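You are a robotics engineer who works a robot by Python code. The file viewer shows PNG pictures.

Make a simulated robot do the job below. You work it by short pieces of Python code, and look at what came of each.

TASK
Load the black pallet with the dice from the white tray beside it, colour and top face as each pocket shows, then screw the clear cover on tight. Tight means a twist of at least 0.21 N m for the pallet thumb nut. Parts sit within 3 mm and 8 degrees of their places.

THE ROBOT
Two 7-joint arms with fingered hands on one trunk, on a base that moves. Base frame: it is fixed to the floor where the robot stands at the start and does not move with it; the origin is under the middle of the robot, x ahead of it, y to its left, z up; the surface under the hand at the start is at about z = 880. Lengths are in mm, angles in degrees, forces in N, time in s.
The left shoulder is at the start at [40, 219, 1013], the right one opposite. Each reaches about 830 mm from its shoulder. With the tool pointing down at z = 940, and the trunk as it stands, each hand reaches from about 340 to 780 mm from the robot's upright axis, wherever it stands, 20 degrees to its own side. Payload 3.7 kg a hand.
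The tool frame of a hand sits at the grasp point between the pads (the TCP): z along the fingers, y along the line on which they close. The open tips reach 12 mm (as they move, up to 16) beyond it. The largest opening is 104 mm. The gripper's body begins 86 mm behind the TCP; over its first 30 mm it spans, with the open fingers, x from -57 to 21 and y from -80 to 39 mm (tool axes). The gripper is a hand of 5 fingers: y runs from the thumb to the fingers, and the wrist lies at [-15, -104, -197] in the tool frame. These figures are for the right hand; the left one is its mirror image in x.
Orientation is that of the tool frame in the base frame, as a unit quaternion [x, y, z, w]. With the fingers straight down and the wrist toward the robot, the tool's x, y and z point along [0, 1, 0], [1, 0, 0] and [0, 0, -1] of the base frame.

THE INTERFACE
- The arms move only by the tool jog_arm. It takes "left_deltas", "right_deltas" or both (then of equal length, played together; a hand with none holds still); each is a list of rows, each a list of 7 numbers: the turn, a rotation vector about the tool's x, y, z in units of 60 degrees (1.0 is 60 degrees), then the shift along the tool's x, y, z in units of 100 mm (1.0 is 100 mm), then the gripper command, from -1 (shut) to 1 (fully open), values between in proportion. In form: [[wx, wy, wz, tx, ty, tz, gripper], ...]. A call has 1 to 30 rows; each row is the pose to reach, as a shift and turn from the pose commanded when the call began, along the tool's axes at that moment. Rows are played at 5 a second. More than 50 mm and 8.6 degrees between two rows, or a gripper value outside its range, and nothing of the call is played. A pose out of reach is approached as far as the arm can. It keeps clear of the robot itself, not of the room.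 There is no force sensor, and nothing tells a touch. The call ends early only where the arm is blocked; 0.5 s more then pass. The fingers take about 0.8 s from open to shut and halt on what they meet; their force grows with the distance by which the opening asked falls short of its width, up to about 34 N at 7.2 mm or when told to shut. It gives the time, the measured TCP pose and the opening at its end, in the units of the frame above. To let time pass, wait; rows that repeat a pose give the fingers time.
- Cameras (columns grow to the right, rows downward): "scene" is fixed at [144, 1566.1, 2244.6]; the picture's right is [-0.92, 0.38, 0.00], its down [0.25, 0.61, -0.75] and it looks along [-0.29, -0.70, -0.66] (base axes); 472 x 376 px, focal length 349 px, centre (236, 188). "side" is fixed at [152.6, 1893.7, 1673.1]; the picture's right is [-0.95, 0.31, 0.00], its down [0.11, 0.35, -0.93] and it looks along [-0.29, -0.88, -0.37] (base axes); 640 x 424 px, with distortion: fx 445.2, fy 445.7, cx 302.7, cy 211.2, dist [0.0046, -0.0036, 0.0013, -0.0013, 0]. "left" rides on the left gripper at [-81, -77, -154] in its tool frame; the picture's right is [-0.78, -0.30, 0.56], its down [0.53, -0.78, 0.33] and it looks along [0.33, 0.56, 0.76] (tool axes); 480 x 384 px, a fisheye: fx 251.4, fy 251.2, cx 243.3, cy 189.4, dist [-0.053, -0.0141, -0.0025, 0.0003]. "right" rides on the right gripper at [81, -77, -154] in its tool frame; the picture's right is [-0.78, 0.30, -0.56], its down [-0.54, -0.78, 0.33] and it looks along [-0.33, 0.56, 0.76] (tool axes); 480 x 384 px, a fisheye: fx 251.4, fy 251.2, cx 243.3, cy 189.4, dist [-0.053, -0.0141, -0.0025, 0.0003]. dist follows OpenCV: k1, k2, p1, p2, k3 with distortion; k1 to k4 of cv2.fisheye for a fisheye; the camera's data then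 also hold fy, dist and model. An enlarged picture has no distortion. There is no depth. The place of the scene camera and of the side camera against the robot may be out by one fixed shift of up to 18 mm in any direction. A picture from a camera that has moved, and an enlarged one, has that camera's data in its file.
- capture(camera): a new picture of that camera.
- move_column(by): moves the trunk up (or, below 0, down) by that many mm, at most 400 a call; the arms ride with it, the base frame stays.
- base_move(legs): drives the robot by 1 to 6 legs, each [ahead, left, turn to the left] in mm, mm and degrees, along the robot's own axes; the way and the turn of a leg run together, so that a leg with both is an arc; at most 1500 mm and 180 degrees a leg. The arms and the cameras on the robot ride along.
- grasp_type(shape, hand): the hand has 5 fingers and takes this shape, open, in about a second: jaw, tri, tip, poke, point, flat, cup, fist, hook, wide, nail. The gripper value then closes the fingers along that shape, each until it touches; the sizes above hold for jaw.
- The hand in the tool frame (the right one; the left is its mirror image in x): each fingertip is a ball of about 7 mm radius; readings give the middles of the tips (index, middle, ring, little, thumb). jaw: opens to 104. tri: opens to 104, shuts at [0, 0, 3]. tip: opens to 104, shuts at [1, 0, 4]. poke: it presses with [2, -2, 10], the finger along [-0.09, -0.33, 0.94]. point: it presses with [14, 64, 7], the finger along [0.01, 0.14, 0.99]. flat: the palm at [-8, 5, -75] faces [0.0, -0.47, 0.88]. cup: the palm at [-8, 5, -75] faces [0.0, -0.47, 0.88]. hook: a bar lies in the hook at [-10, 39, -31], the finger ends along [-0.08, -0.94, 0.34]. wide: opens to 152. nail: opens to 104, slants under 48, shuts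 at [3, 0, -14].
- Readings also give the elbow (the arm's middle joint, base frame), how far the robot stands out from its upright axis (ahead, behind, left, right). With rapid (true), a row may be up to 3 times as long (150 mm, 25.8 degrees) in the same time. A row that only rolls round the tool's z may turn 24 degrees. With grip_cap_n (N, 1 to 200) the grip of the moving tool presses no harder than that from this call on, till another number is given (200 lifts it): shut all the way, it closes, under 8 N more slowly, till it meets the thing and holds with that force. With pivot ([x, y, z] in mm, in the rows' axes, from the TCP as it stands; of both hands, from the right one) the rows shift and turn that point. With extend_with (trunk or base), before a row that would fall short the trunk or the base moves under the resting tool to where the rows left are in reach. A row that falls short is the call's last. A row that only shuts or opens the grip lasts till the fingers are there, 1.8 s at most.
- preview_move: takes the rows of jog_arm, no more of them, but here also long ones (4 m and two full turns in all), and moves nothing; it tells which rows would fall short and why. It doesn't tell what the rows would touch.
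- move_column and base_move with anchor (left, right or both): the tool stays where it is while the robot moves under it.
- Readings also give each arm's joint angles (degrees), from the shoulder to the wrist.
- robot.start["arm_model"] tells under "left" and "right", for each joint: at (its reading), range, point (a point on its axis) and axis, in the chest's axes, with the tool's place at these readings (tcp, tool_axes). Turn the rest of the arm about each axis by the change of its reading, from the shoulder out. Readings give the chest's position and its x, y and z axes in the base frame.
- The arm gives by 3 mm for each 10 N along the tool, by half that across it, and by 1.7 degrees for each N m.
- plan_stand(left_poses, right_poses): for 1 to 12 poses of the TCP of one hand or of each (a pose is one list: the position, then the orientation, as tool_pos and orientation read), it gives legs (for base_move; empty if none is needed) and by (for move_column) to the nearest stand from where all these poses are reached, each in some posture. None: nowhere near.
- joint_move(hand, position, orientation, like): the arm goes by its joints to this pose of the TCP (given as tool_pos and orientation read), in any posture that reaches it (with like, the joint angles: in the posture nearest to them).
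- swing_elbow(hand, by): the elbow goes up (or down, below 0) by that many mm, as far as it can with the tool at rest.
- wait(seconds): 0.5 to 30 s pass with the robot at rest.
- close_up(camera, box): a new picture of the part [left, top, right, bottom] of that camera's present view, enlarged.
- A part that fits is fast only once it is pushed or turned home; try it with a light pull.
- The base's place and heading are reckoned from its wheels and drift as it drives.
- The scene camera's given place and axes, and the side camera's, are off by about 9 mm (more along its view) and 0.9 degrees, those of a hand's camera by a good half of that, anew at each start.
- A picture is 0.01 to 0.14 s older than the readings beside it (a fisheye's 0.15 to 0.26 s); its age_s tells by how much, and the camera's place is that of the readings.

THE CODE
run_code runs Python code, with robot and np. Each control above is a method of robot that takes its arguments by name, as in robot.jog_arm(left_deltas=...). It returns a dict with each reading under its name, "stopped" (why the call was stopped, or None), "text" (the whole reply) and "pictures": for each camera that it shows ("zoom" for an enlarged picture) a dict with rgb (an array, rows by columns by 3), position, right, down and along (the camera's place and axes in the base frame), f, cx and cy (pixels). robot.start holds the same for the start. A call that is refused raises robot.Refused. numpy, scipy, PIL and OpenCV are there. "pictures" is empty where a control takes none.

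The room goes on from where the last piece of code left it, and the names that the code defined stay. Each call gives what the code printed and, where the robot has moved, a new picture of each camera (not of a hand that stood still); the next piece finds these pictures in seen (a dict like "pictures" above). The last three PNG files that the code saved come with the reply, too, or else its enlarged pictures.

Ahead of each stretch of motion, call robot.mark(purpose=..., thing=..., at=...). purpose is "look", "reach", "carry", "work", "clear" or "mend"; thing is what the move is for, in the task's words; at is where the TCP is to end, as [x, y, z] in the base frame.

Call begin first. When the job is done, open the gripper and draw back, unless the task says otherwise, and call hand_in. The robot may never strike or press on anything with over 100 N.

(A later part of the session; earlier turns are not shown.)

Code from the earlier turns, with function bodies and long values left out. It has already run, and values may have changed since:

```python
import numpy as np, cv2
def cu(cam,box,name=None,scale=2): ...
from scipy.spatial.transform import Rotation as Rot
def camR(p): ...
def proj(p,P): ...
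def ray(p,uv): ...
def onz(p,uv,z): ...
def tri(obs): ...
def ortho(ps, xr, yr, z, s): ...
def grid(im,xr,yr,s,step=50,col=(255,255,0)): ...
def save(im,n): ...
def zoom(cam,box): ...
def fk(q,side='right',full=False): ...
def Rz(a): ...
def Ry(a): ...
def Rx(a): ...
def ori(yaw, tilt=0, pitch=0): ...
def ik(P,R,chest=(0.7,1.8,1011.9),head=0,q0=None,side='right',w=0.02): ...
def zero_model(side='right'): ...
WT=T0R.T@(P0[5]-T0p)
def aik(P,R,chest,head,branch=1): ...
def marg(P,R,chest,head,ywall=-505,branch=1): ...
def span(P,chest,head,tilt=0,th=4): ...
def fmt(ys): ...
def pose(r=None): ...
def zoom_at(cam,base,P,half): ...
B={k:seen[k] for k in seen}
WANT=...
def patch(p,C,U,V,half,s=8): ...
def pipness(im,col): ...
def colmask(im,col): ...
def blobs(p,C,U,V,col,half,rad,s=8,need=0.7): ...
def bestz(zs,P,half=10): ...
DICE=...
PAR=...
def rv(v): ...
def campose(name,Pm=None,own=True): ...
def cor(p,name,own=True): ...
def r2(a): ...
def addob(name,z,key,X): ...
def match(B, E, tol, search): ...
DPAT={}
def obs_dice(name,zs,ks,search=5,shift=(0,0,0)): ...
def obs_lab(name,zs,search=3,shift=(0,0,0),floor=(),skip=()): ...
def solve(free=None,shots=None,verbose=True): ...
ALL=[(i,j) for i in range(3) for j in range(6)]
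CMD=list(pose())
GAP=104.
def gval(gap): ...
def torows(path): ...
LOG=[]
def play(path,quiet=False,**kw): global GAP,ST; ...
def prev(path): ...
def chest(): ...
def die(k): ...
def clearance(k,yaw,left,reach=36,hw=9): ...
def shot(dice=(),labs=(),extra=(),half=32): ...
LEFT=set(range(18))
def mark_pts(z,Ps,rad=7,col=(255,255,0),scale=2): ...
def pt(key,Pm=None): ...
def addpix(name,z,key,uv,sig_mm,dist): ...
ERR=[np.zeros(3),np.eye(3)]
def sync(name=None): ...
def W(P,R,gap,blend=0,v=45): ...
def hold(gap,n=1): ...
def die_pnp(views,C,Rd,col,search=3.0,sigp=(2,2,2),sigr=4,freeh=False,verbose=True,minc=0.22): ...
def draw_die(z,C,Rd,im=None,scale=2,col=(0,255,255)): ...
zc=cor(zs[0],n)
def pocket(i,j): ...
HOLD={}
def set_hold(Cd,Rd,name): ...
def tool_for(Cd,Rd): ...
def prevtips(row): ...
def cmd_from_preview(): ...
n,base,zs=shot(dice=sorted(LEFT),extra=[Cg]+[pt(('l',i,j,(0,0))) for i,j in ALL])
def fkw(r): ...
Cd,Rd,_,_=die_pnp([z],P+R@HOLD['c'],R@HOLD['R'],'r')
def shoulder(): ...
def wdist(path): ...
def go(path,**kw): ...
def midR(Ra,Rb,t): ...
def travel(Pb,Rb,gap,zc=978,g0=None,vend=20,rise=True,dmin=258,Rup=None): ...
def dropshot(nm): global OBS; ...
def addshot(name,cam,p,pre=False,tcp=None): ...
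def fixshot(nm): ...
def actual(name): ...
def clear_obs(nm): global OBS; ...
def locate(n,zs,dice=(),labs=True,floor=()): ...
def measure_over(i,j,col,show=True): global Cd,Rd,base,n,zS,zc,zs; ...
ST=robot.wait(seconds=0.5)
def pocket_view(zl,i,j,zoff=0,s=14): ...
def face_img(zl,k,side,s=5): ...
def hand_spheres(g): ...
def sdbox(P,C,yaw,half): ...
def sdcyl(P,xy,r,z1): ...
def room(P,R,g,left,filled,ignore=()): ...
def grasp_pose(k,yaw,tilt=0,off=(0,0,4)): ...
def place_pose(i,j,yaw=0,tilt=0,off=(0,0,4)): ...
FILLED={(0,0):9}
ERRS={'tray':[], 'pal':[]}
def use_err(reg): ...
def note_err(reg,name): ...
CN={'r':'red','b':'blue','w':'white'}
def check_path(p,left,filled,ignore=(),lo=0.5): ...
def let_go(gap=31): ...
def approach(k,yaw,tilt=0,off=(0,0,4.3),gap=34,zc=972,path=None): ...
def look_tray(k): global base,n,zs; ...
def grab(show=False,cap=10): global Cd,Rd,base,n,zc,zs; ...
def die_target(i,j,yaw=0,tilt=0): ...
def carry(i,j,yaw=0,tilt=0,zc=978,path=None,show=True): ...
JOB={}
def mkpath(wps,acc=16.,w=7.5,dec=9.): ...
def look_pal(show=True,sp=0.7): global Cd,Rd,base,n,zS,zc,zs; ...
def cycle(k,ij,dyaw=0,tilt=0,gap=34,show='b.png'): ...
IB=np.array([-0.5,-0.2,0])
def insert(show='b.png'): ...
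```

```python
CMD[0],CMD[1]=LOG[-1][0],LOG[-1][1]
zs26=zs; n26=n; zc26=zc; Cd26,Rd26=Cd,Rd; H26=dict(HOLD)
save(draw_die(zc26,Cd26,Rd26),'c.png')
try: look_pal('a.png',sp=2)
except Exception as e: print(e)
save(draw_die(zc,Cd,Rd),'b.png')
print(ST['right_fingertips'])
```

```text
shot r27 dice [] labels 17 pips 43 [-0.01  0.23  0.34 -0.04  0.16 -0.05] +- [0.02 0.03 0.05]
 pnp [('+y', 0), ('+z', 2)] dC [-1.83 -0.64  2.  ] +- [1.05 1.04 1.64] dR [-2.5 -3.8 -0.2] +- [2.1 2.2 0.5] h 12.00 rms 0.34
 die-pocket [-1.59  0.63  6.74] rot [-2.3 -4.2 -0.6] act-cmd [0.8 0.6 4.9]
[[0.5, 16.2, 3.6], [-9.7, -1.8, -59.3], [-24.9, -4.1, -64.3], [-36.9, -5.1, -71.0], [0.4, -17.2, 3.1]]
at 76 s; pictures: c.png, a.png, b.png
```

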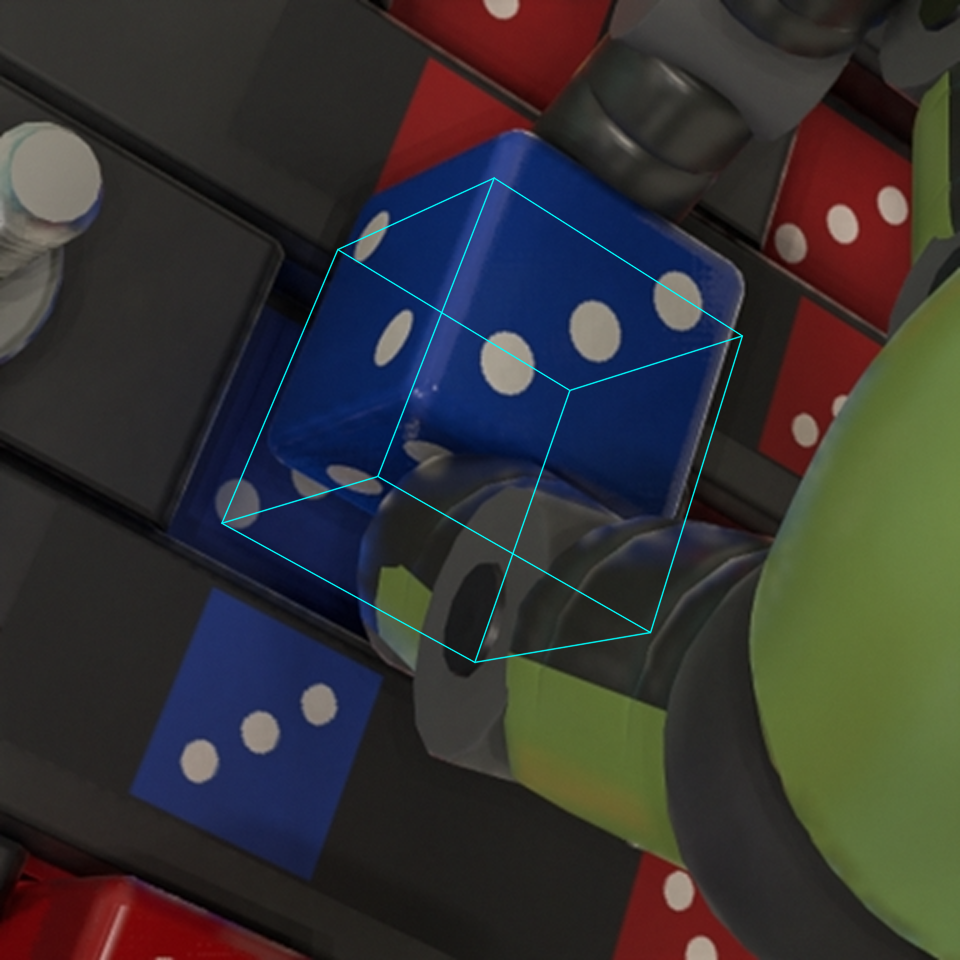

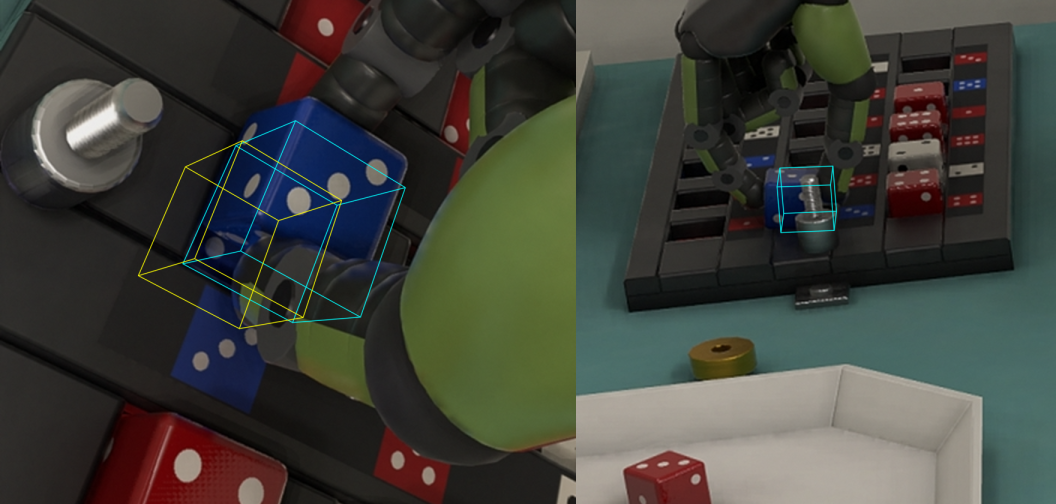

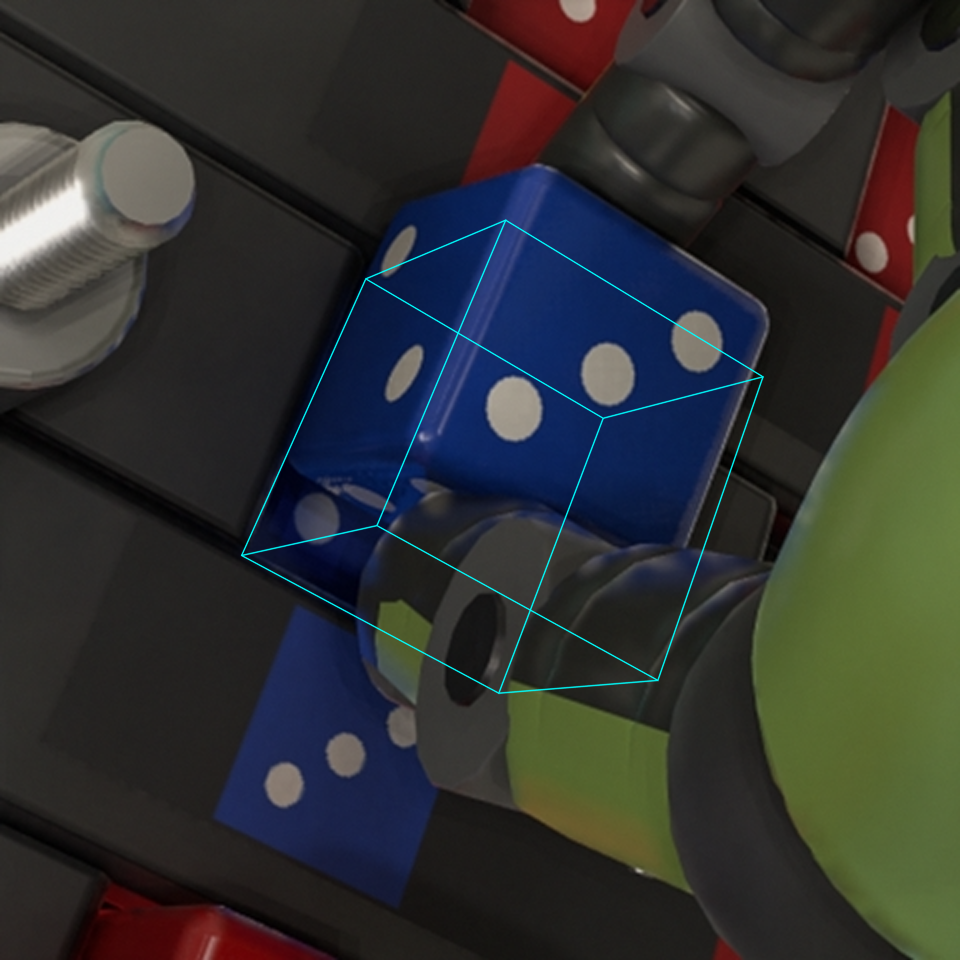

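```python
_die_pnp=die_pnp
def die_pnp(views,C,Rd,col,k=None,**kw):
    k=JOB['k'] if k is None else k; pat=np.array(DPAT[k],float)*PAR['dz'][1]; z=views[0]; C=np.array(C,float)
    b=np.array([q[:2] for q in blobs(z,C+Rd[:,2]*12,Rd[:,0],Rd[:,1],col,19,2.25) if 1.95<q[2]<2.6]).reshape(-1,2)
    m=match(b,pat,1.5,7.5)
    if len(m)<len(pat)-(len(pat)>3): raise RuntimeError('top face not matched %d of %d'%(len(m),len(pat)))
    s=np.mean([b[i]-pat[j] for i,j in m],0); print(' top',len(m),'shift',s.round(1),end='')
    return _die_pnp(views,C+Rd[:,:2]@s,Rd,col,search=2.,**kw)
P,R=actual(n26); Cd,Rd,k,sd=die_pnp([zc26],P+R@H26['c'],R@H26['R'],'b',sigp=(1,1,.5),sigr=2); set_hold(Cd,Rd,n26); print(HOLD['c'],Cd-pocket(1,0)[0]-[0,0,12])
save(draw_die(zc26,Cd,Rd),'c.png')
def play(path,quiet=False,**kw):
    global ST,GAP
    while path:
        n=len(path) if len(path)<=30 else (len(path)+1)//2 if len(path)<=60 else 30
        part,path=path[:n],path[n:]
        r=robot.jog_arm(right_deltas=torows(part),**kw); ST=r
        CMD[0],CMD[1],GAP=part[-1]
        P,R=pose(); e=P-CMD[0]; er=Rot.from_matrix(R@CMD[1].T).as_rotvec(degrees=True); LOG.append((CMD[0],CMD[1],P,R,r['right_joint angles'],r['chest position']))
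        if not quiet or r['stopped']: print('t%.1f n%d tcp'%(r['time'],n),P,'err',e.round(1),er.round(1),'gap',r['right_finger_gap'],'q',np.round(r['right_joint angles']).astype(int),'elb',np.round(r['right_elbow']).astype(int),r['stopped'] or '')
        if r['stopped'] or np.linalg.norm(e)>6 or 'out of reach' in r['text']:
            print(r['text']); CMD[0],CMD[1],_=cmd_from_preview(); raise RuntimeError('stopped')
    return r
sync_err=ERRS['pal'][-1]; ERR[0]=sync_err[0].copy(); ERR[1]=rv(sync_err[1])
F,ya=pocket(1,0); Pt,Rt=tool_for(np.r_[F[:2],PAR['lab'][2]+12+4],JOB['Rd'])
robot.mark(purpose='mend',thing='blue 3 die resting on the rim of its pocket',at=list(map(float,Pt)))
p=mkpath([(np.r_[CMD[0][:2],Pt[2]-ERR[0][2]-1],CMD[1],0,3,8),W(Pt,Rt,0,0,6)]); go(p+p[-1:])
look_pal('a.png'); save(draw_die(zc,Cd,Rd),'b.png')
```

```text
top 3 shift [ 5.8 -0. ] pnp [('-x', 2), ('+y', 2), ('+z', 3)] dC [-0.38  0.36  0.61] +- [0.14 0.13 0.28] dR [ 0.1  0.2 -0.2] +- [0.2 0.2 0.2] h 12.00 rms 1.68
[1.835 1.507 7.568] [ 4.847 -0.055 15.765]
t76.8 n4 tcp [ 353.1 -212.3  921.6] err [0.1 0.1 0.5] [ 0.2 -0.2  0.1] gap 20.7 q [  82  121  -94  128 -121   50 -132] elb [   6 -386 1180] 
 shot r28 dice [] labels 16 pips 45 [ 1.17  0.03  0.81  0.08  0.29 -0.35] +- [0.02 0.03 0.05]
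 top 3 shift [ 0.8 -0.6] pnp [('-x', 2), ('+y', 2), ('+z', 3)] dC [-0.34  0.52  1.  ] +- [0.14 0.13 0.29] dR [-0.1 -0.9 -2.8] +- [0.2 0.2 0.2] h 12.00 rms 1.27
 die-pocket [ 2.67  1.97 13.06] rot [ 0.  -1.  -3.1] act-cmd [2.3 1.2 0.6]
at 77 s; pictures: scene, right, side, c.png, a.png, b.png
```

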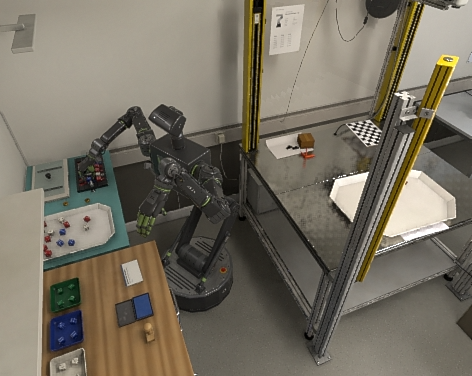

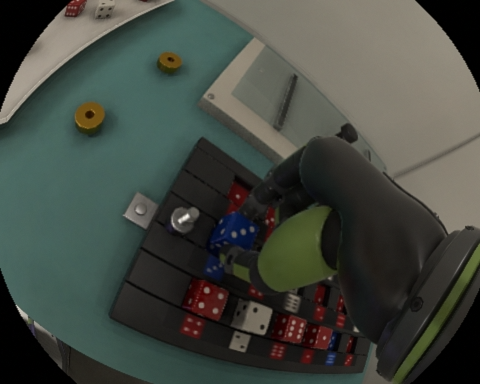

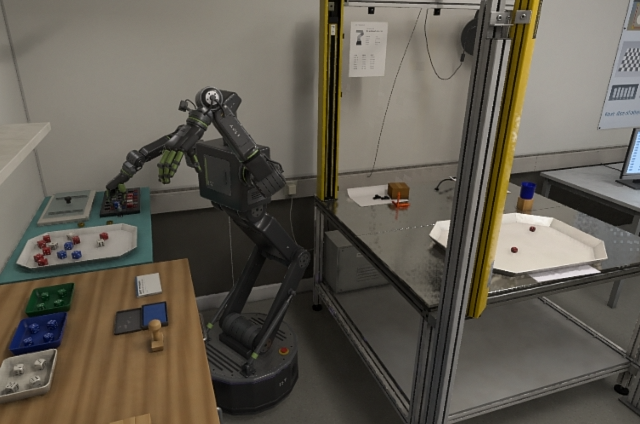

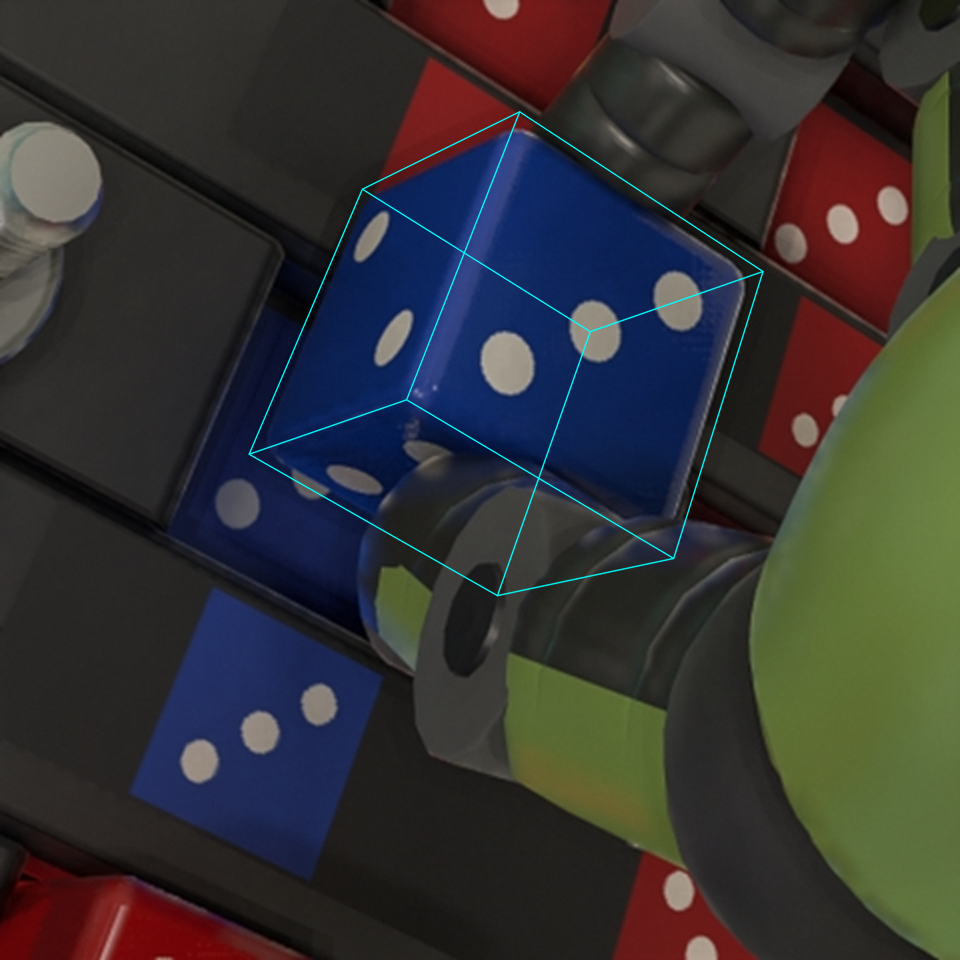

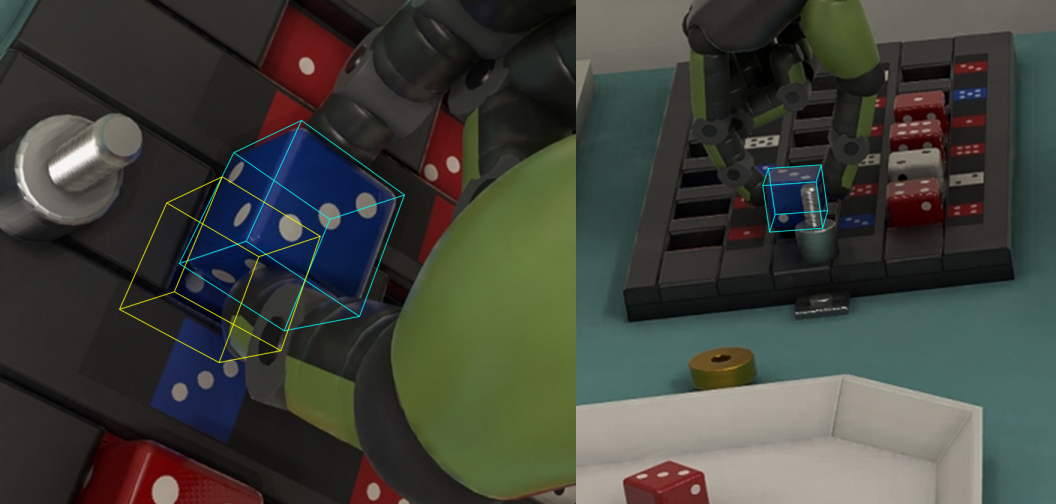

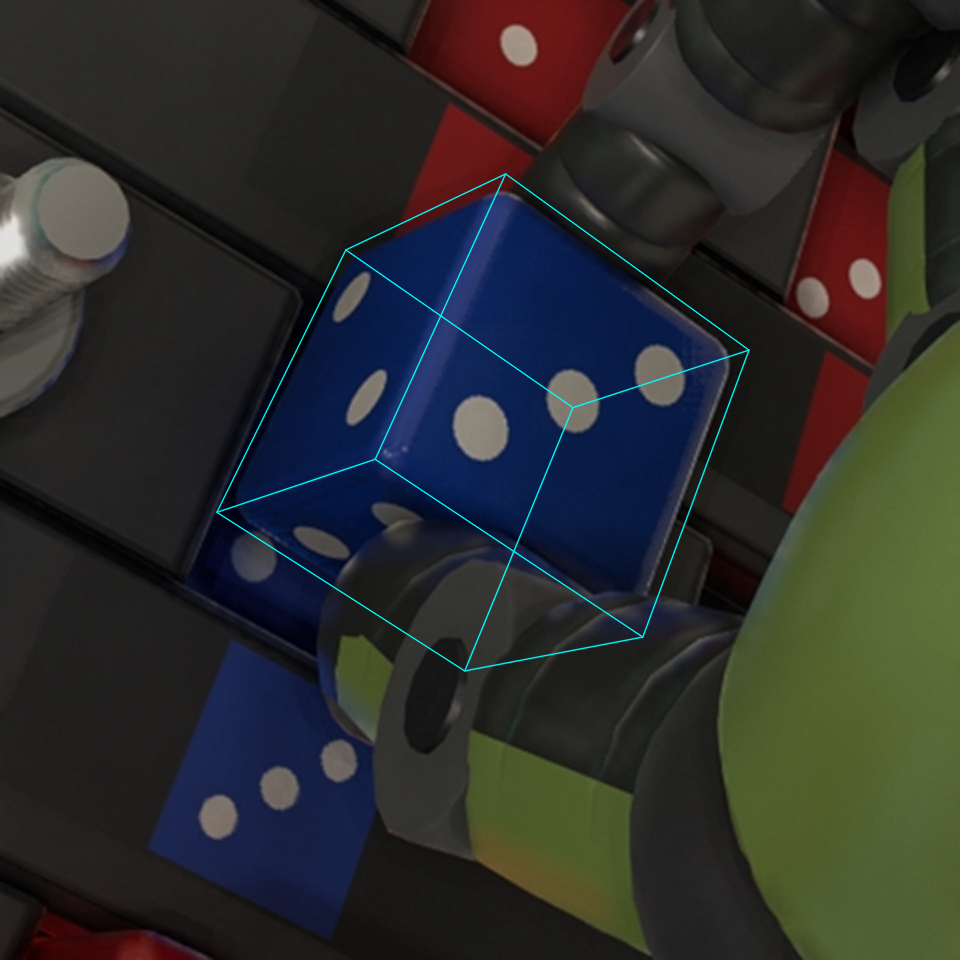

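```python
robot.mark(purpose='carry',thing='blue 3 die into its pocket',at=[352,-213,909])
IB=np.array([-0.2,-0.2,0]); insert(); IB=np.array([-0.3,-0.2,0])
```

```text
t78.6 n9 tcp [ 350.4 -214.6  914.8] err [0.1 0.1 4.5] [ 0.1 -0.2 -0.2] gap 22.3 q [  80  121  -95  126 -119   47 -136] elb [   6 -379 1186] 
 shot r29 dice [] labels 15 pips 41 [ 0.77  0.93 -0.16  0.02  0.18  0.  ] +- [0.02 0.03 0.06]
 top 3 shift [ 0.7 -0.8] pnp [('-x', 2), ('+y', 2), ('+z', 3)] dC [-0.73  0.63  0.92] +- [0.14 0.12 0.29] dR [0.8 1.1 0.9] +- [0.2 0.2 0.2] h 12.00 rms 0.67
 die-pocket [-0.92 -0.72  6.09] rot [0.8 1.1 1. ] act-cmd [1.6 0.8 3.5]
Traceback (most recent call last):
  File "code43", line 3, in <module>
    IB=np.array([-0.2,-0.2,0]); insert(); IB=np.array([-0.3,-0.2,0])
                                ~~~~~~^^
  File "code40", line 9, in insert
    if JOB['rel'][2]>4.5 or np.abs(JOB['rel'][:2]).max()>1.8 or np.abs(JOB['rot']).max()>6: raise RuntimeError('not seated')
                                                                                            ^^^^^^^^^^^^^^^^^^^^^^^^^^^^^^^^
RuntimeError: not seated
at 79 s; pictures: scene, right, side, b.png
```

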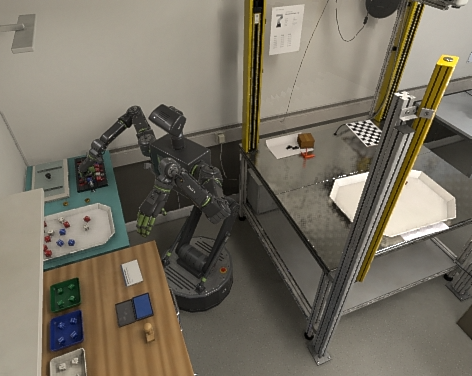

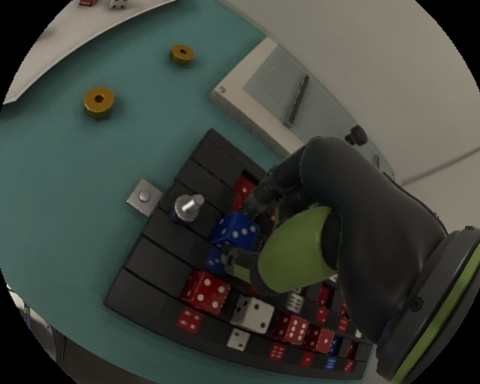

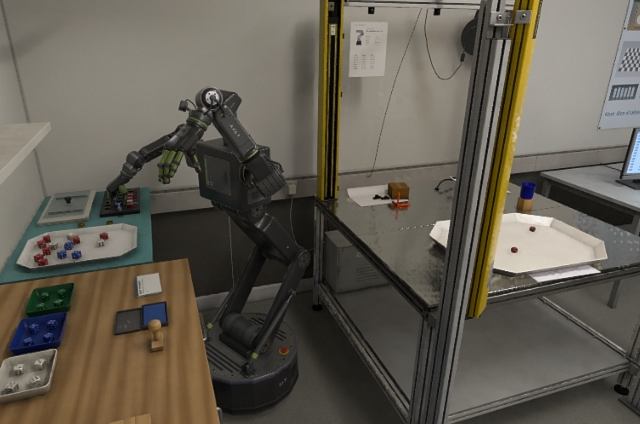

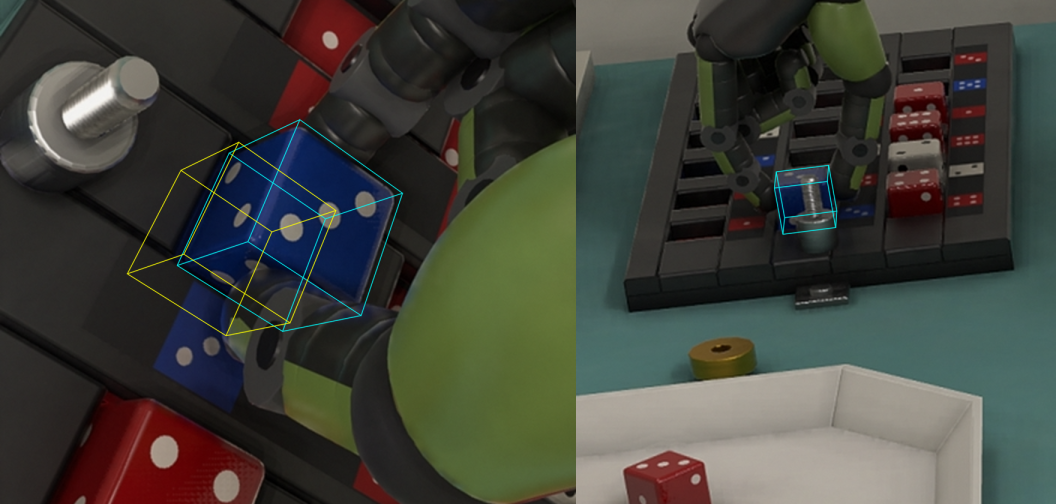

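```python
zS=cor(zoom_at('side',B['side'],Cd,40),'side'); zC=cor(zoom_at('scene',B['scene'],Cd,30),'scene')
F,ya=pocket(1,0)
for views in ([zc],[zc,zC],[zc,zC,zS]):
    C2,R2,k,sd=die_pnp(views,Cd,Rd,'b',sigp=(5,5,5),sigr=5); print(C2-F-[0,0,12],Rot.from_matrix(R2@JOB['Rd'].T).as_rotvec(degrees=True))
zl=[cor(z,n) for z in zs]
for ij,k in FILLED.items():
    F2,ya=pocket(*ij); z=bestz(zl,F2+[0,0,24],14)
    if z is None: continue
    try:
        C3,R3,_,_=die_pnp([z],F2+[0,0,12],Rz(ya),DICE[k][0],k=k,sigp=(5,5,5),sigr=5); print(ij,C3-F2-[0,0,12])
        C3,R3,_,_=die_pnp([z,zC],F2+[0,0,12],Rz(ya),DICE[k][0],k=k,sigp=(5,5,.01),sigr=5); print(ij,C3-F2-[0,0,12])
    except Exception as e: print(e)
save(draw_die(zc,C2,R2),'a.png'); save(draw_die(zC,C2,R2),'b.png'); save(cv2.resize(zS['rgb'][100:330,180:460],None,fx=4,fy=4,interpolation=cv2.INTER_CUBIC),'c.png')
```

```text
top 3 shift [ 0. -0.] pnp [('-x', 2), ('+y', 2), ('+z', 3)] dC [-0.15  0.12  0.25] +- [0.15 0.13 0.31] dR [-0.  0. -0.] +- [0.2 0.2 0.2] h 12.00 rms 0.64
[-1.041 -0.622  6.338] [0.764 1.054 0.958]
 top 3 shift [ 0. -0.] pnp [('-x', 2), ('+y', 2), ('+z', 3), ('+y', 1), ('+z', 1)] dC [ 0.01 -0.01 -0.07] +- [0.11 0.09 0.21] dR [ 0.  0. -0.] +- [0.2 0.2 0.2] h 12.00 rms 0.66
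[-0.882 -0.754  6.012] [0.827 1.06  0.962]
 top 3 shift [ 0. -0.] pnp [('-x', 2), ('+y', 2), ('+z', 3), ('+y', 1), ('+z', 1), ('+y', 0), ('+z', 0)] dC [ 0.01 -0.01 -0.07] +- [0.11 0.09 0.21] dR [ 0.  0. -0.] +- [0.2 0.2 0.2] h 12.00 rms 0.66
[-0.882 -0.754  6.012] [0.827 1.06  0.962]
 top 1 shift [-0.4  0.1] pnp [('+y', 2), ('+z', 1)] dC [ 0.   -0.07 -0.06] +- [0.42 1.78 1.19] dR [ 0.   0.  -0.3] +- [1.4 1.4 1. ] h 12.00 rms 0.01
(0, 3) [-0.442  0.008 -0.062]
 top 1 shift [-0.4  0.1] pnp [('+y', 2), ('+z', 1), ('+y', 2), ('+z', 1)] dC [ 0.01  0.01 -0.  ] +- [0.3  0.33 0.01] dR [ 0.1  0.1 -0.3] +- [1.  1.3 1. ] h 12.00 rms 0.44
(0, 3) [-0.434  0.089 -0.   ]
at 79 s; pictures: a.png, b.png, c.png
```

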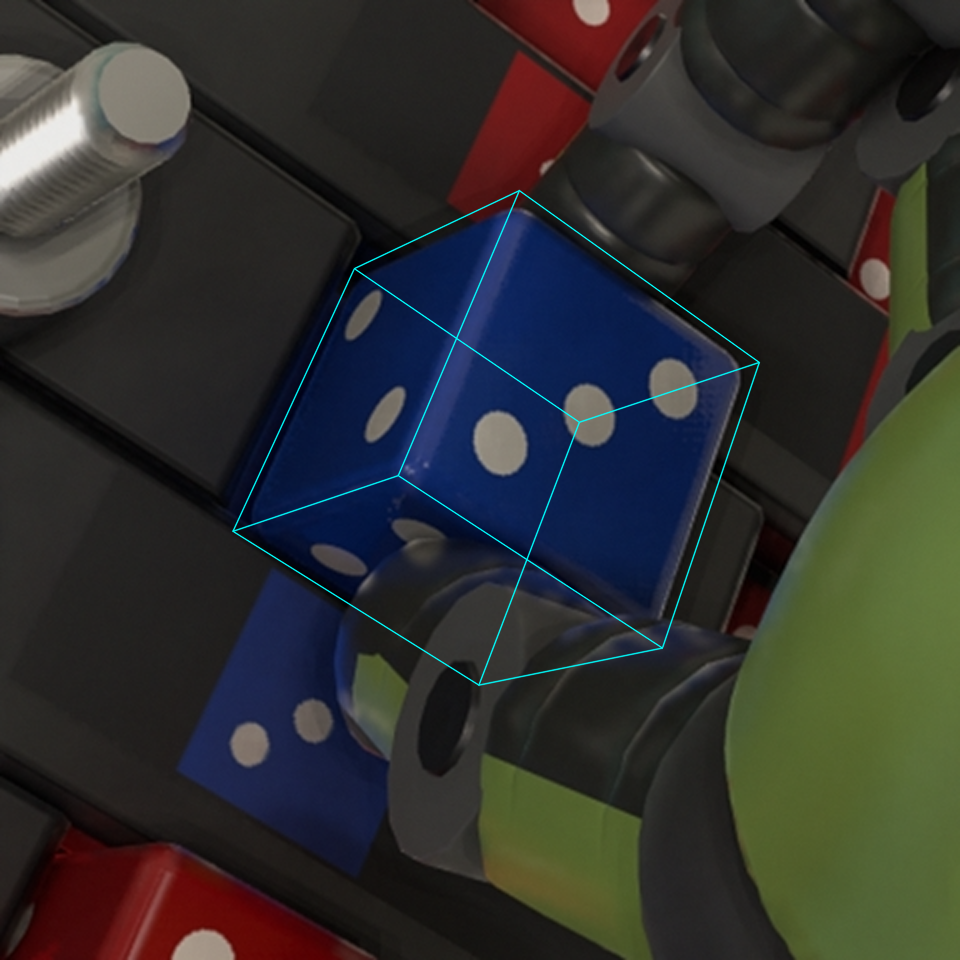

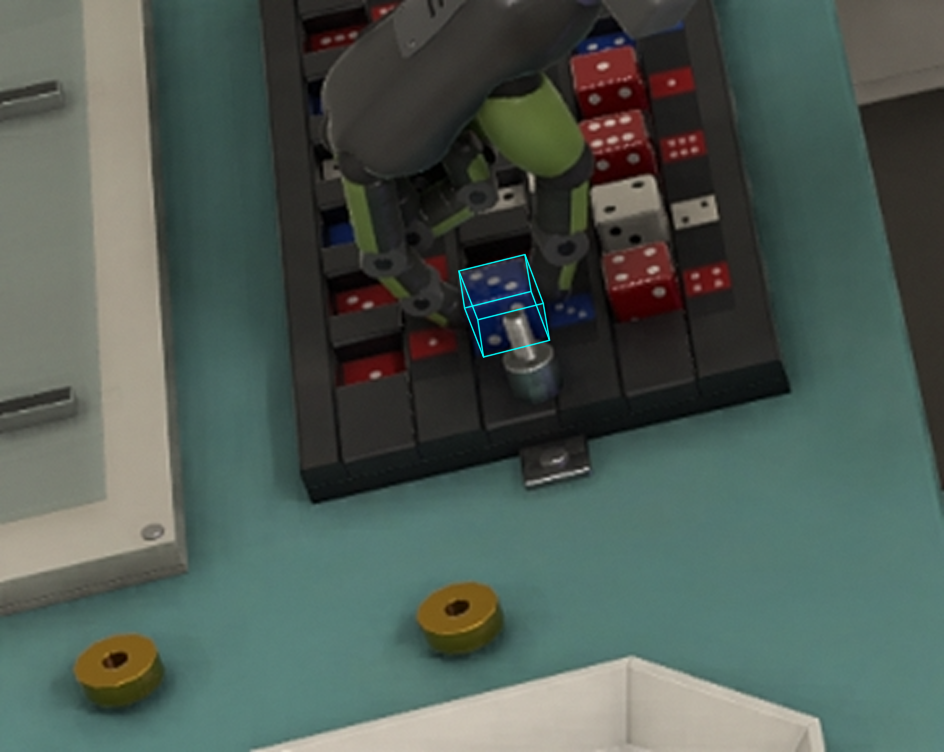

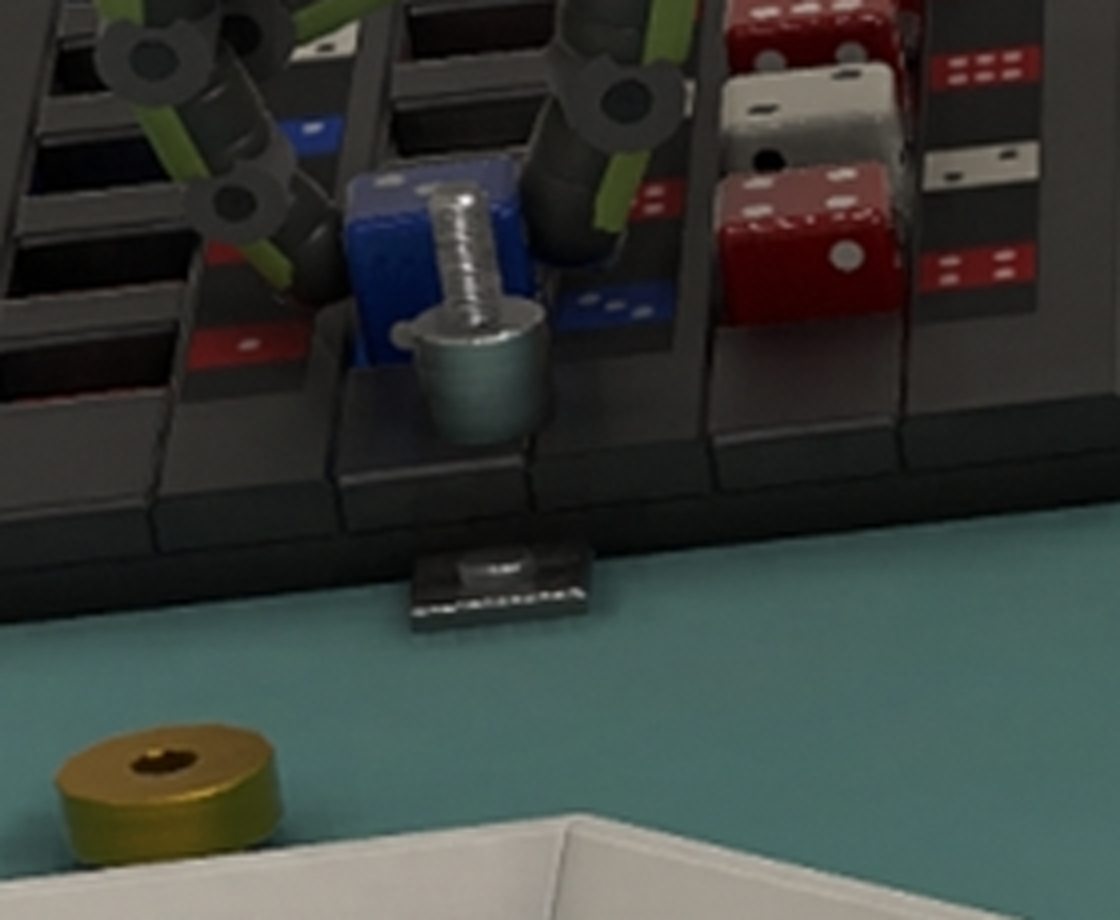

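```python
robot.mark(purpose='mend',thing='blue 3 die caught on the chamfer of its pocket',at=[352,-213,910])
P0c,R0c=CMD[0].copy(),CMD[1].copy(); R1=rv([-.5,-.7,-.8])@R0c
path=[(P0c+[0.5,0.4,2.5],R0c,0),(P0c+[1.3,1.1,3.0],R1,0),(P0c+[1.3,1.1,1.0],R1,0),(P0c+[1.2,1.0,-1.3],R1,0),(P0c+[1.2,1.0,-1.3],R1,0)]
go(path); look_pal('b.png',sp=1.5)
```

```text
t79.7 n5 tcp [ 353.2 -213.5  910. ] err [1.7 0.2 1. ] [ 0.   0.  -0.1] gap 22.3 q [  80  121  -96  127 -122   48 -133] elb [  11 -381 1183] 
 shot r30 dice [] labels 15 pips 41 [ 0.6   1.2  -0.33  0.02  0.   -0.05] +- [0.02 0.03 0.06]
 top 3 shift [-0.3  0.3] pnp [('-x', 2), ('+y', 2), ('+z', 3)] dC [ 0.14 -0.26 -0.17] +- [0.17 0.15 0.33] dR [-0.8 -0.4  0.2] +- [0.2 0.2 0.2] h 12.00 rms 0.98
 die-pocket [-0.24 -0.01  2.48] rot [-0.7  0.1  0.3] act-cmd [1.1 0.6 1.4]
at 80 s; pictures: scene, right, side, b.png
```

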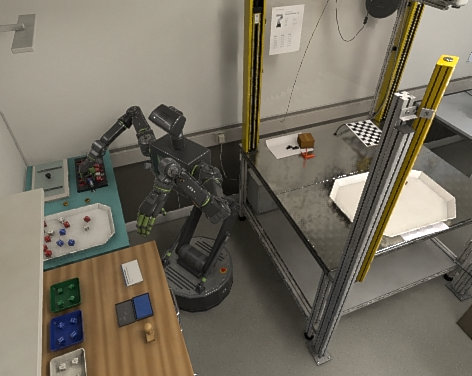

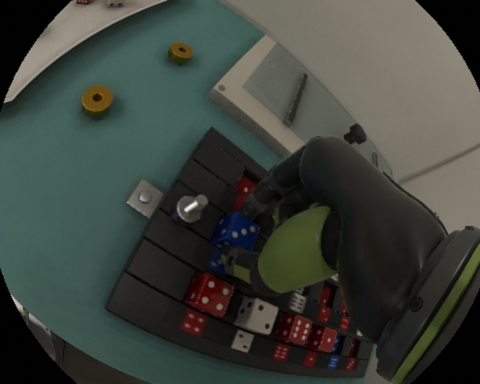

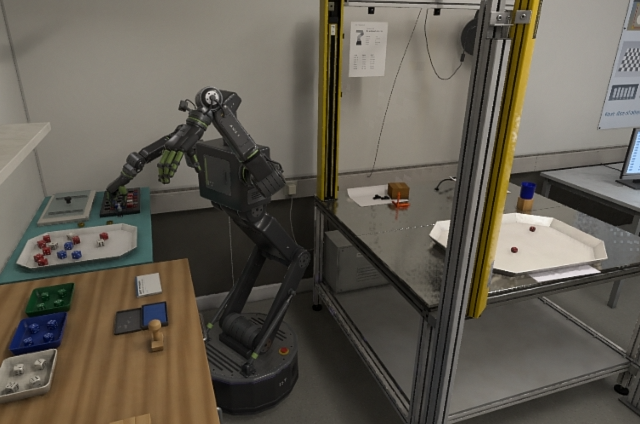

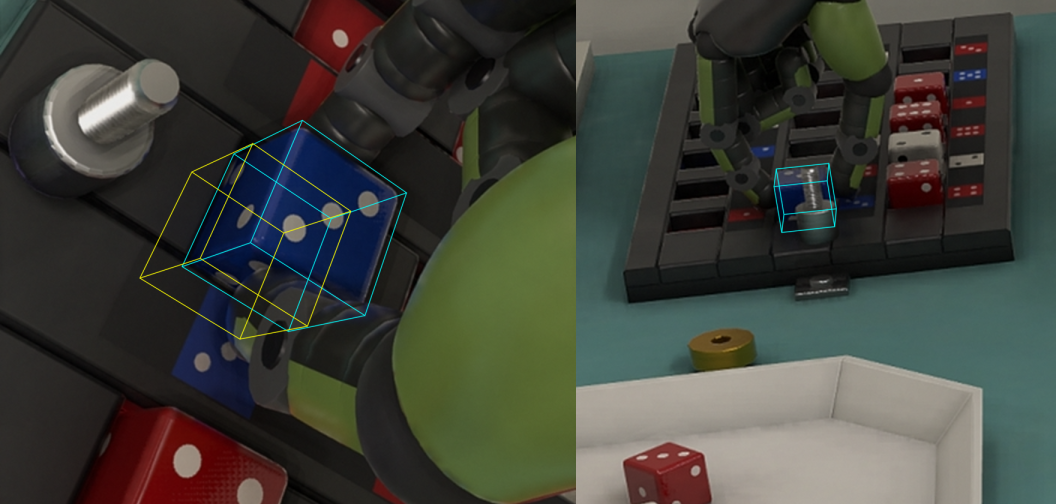

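```python
FILLED[(1,0)]=13
SEAT=[np.array(x) for x in ((1.7,.9),(1.6,-.1),(1.3,1.2),(-1.3,.7),(1.1,.6))]
def insert(show='b.png'):
    i,j=JOB['ij']; F,ya=pocket(i,j); Pt,Rt=tool_for(F+[0,0,12+1.8],JOB['Rd'])
    low=min((Pt+Rt@np.array([0,s*17,3.3]))[2] for s in(1,-1))-7.5-PAR['lab'][2]
    if low<0.5: Pt=Pt+[0,0,0.5-low]
    ERR[0][:2]+=np.array([.35,.6])*(np.median(SEAT,0)-ERR[0][:2]); ERR[0][2]=.5*ERR[0][2]+.3
    p=mkpath([W(np.r_[Pt[:2],Pt[2]+9.],Rt,0,1.5,4),W(Pt,Rt,0,0,5)]); go(p+p[-1:])
    look_pal(show); SEAT.append((actual(n)[0]-CMD[0])[:2])
    if JOB['rel'][2]>4.5 or np.abs(JOB['rel'][:2]).max()>1.8 or np.abs(JOB['rot']).max()>6: raise RuntimeError('not seated')
    FILLED[(i,j)]=JOB['k']
def carry(i,j,yaw=0,tilt=0,zc=978,path=None,show=True):
    k=JOB['k']; F,Rd_=die_target(i,j,yaw,tilt); JOB.update(ij=(i,j),Rd=Rd_)
    Pt,Rt=tool_for(np.r_[F[:2],PAR['lab'][2]+12+4.5],Rd_); c,v=WANT[i][j]; assert c==DICE[k][0] and (tilt>30 or v==DICE[k][1])
    robot.mark(purpose='carry',thing='%s die to the pallet pocket showing %s %d'%(CN[c],CN[c],v),at=list(map(float,Pt-[0,0,12])))
    use_err('pal'); ERR[0][:2]=np.median(SEAT,0); w=W(Pt,Rt,0); p=path(w) if path else travel(w[0],w[1],0,zc)
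    print(' path',len(p),check_path(p[1:],LEFT,FILLED)); go(p+p[-1:]*2)
    look_pal(show,sp=1.2); note_err('pal',n)
def grab(show=False,cap=10):
    global n,base,zs,Cd,Rd,zc
    k=JOB['k']; G,R=grasp_pose(k,JOB['yaw'],JOB['tilt'],JOB['off']); g=JOB['gap']
    p=mkpath([W(G+[0,0,11],R,g,4,10),W(G,R,g,0,9)]); go(p+[(p[-1][0],p[-1][1],0)],grip_cap_n=cap)
    LEFT.discard(k); C,a=die(k); near=sorted(LEFT,key=lambda j:np.linalg.norm(die(j)[0]-C))[:9]
    if not 13<ST['right_finger_gap']<27: raise RuntimeError('gap')
    n,base,zs=shot(dice=[k]+near); locate(n,zs,dice=near,labs=False); sync(n); zc=cor(zs[0],n)
    Cd,Rd,m,sd=die_pnp([zc],C-[0,0,12],Rz(a),DICE[k][0],sigp=(1.5,1.5,0.5),sigr=2); set_hold(Cd,Rd,n); print(' in hand',HOLD['c'].round(1))
    if show: save(draw_die(zc,Cd,Rd),'c.png')
BALL=np.array([0.3,-0.6,3.2])
def trial(k,yaw,tilt=0,off=(0,0,4.3),gap=34):
    G,R=grasp_pose(k,yaw,tilt,off); p=travel(G+[0,0,20],R,gap,972)
    print(k,round(yaw),room(G,R,gap,LEFT-{k},FILLED),prev(p+[(G,R,gap)]).split('\n')[0])
a=die(12)[1]
for y in (a+90,a-90,a): trial(12,y)
```

```text
12 65 [(9.0, 'floor', 'thumb'), (25.3, 'traywall', 'index')] right hand would fall short: row 13, 14, 15, 16, 17, 18 (row 13: joint 7 at its end (1 is at the shoulder); short by 6.0 mm and 1.0 degrees; another posture of the arm reaches the last pose; with extend_with the robot looks for a place from which the rows are in reach)
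12 -115 [(9.0, 'floor', 'thumb'), (27.7, 'traywall', 'thumb')] right hand would fall short: row 18, 19, 20, 21, 22, 23, 24 (row 18: joint 3, 6 at its end (1 is at the shoulder); short by 7.0 mm and 2.0 degrees; no clear posture reaches the last pose from here; it does with the base 100.0 mm ahead and 0.0 to the left; it does with the tool turned by [27.0, -13.0, 0.0] degrees about the base axes; with extend_with the robot looks for a place from which the rows are in reach)
12 -25 [(-3.9, 'd10', 'index'), (9.0, 'floor', 'thumb')] every row is in reach
at 80 s; pictures: scene, side
```

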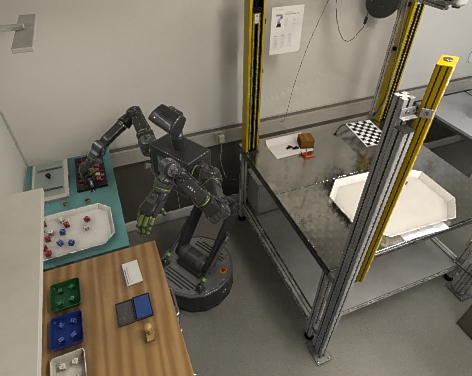

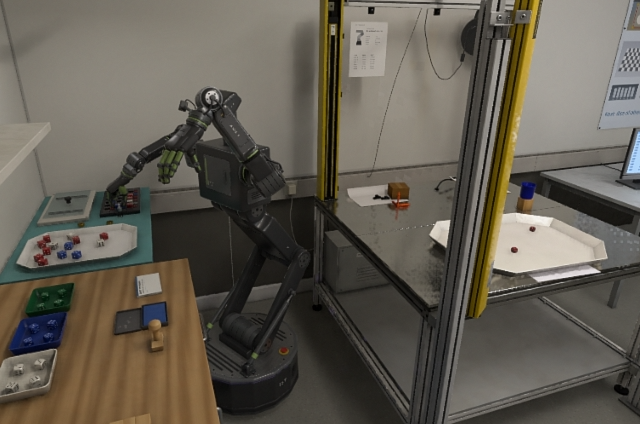

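```python
def sim(poses):
    """preview through a list of (P,R) from the present commanded pose; finer steps"""
    path=[]; Pa,Ra=CMD
    per=max(2,30//len(poses))
    for P,R in poses:
        for t in np.linspace(0,1,per+1)[1:]:
            X=Pa+(P-Pa)*t; X[2]=X[2]+ (60*np.sin(np.pi*t) if np.linalg.norm(P-Pa)>80 else 0); Rm=midR(Ra,R,t)
            v=X+Rm@WT-shoulder(); d=np.linalg.norm(v)
            if d<258 and t<1: X[:2]+=v[:2]/np.linalg.norm(v[:2])*(262-d)
            path.append((X,Rm,30))
        Pa,Ra=P,R
    t=robot.preview_move(right_deltas=torows(path))['text'].split('\n')[0]
    return 'ok' if 'every row' in t else 'per%d '%per+t[28:170]
def combo(k,dy,t,ij,py,pt_,off=(0,0,4.3)):
    G,R=grasp_pose(k,die(k)[1]+dy,t,off); P2,R2=place_pose(*ij,py,pt_)
    print(k,round(die(k)[1]+dy),t,'->',ij,py,pt_,sim([(G,R),(P2,R2)]))
combo(10,0,0,(2,4),0,0); combo(10,-90,0,(2,4),-90,0); combo(12,0,0,(0,4),0,0); combo(12,0,0,(0,4),-90,0); combo(4,0,0,(0,5),0,0); combo(4,0,15,(0,5),0,15); combo(4,0,-15,(0,5),0,-15)
combo(1,0,0,(1,4),0,0); combo(1,0,0,(1,4),-90,0); combo(1,-90,0,(1,4),-90,0); combo(1,-90,-25,(1,4),-90,-25); combo(0,0,0,(1,3),0,0); combo(14,0,0,(1,5),0,0); combo(14,0,15,(1,5),0,15); combo(17,0,0,(2,3),0,0); combo(6,0,0,(2,1),0,0); combo(2,0,0,(2,0),0,0)
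combo(15,0,-45,(1,2),0,45); combo(15,0,-45,(1,2),-90,45); combo(3,-90,-45,(1,1),0,45); combo(3,-90,-45,(1,1),-90,45); combo(5,-90,-45,(2,5),0,45); combo(5,-90,-50,(2,5),0,40);combo(11,0,-45,(2,2),0,45); combo(11,0,-45,(2,2),-90,45)
```

```text
10 42 0 -> (2, 4) 0 0 per15  row 29, 30 (row 29: joint 7 at its end (1 is at the shoulder); short by 16.0 mm and 1.0 degrees; another posture of the arm reaches the last 
10 -48 0 -> (2, 4) -90 0 ok
12 -25 0 -> (0, 4) 0 0 ok
12 -25 0 -> (0, 4) -90 0 ok
4 13 0 -> (0, 5) 0 0 per15  row 28, 29, 30 (row 28: joint 7 at its end (1 is at the shoulder); short by 31.0 mm and 0.0 degrees; another posture of the arm reaches the l
4 13 15 -> (0, 5) 0 15 ok
4 13 -15 -> (0, 5) 0 -15 ok
1 48 0 -> (1, 4) 0 0 per15  row 14, 15, 16, 29, 30 (row 14: joint 7 at its end (1 is at the shoulder); short by 14.0 mm and 1.0 degrees; another posture of the arm reach
1 48 0 -> (1, 4) -90 0 per15  row 14, 15, 16 (row 14: joint 7 at its end (1 is at the shoulder); short by 14.0 mm and 1.0 degrees; another posture of the arm reaches the l
1 -42 0 -> (1, 4) -90 0 per15  row 15 (row 15: the arm is stretched; short by 18.0 mm and 1.0 degrees; another posture of the arm reaches the last pose; with extend_with th
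1 -42 -25 -> (1, 4) -90 -25 ok
0 -15 0 -> (1, 3) 0 0 ok
14 -20 0 -> (1, 5) 0 0 per15  row 29, 30 (row 29: joint 7 at its end (1 is at the shoulder); short by 22.0 mm and 1.0 degrees; another posture of the arm reaches the last 
14 -20 15 -> (1, 5) 0 15 ok
17 15 0 -> (2, 3) 0 0 ok
6 40 0 -> (2, 1) 0 0 ok
2 2 0 -> (2, 0) 0 0 ok
15 48 -45 -> (1, 2) 0 45 per15  row 14, 15, 16, 23, 24, 25, 26, 27, 28, 29, 30 (row 14: joint 1 at its end (1 is at the shoulder); short by 8.0 mm and 1.0 degrees; another p
15 48 -45 -> (1, 2) -90 45 per15  row 14, 15, 16, 21, 22, 23, 24, 25, 26, 27, 28, 29, 30 (row 14: joint 1 at its end (1 is at the shoulder); short by 8.0 mm and 1.0 degrees; a
3 -63 -45 -> (1, 1) 0 45 ok
3 -63 -45 -> (1, 1) -90 45 ok
5 -69 -45 -> (2, 5) 0 45 ok
5 -69 -50 -> (2, 5) 0 40 ok
11 -9 -45 -> (2, 2) 0 45 ok
11 -9 -45 -> (2, 2) -90 45 ok
at 80 s; pictures: scene, side
```

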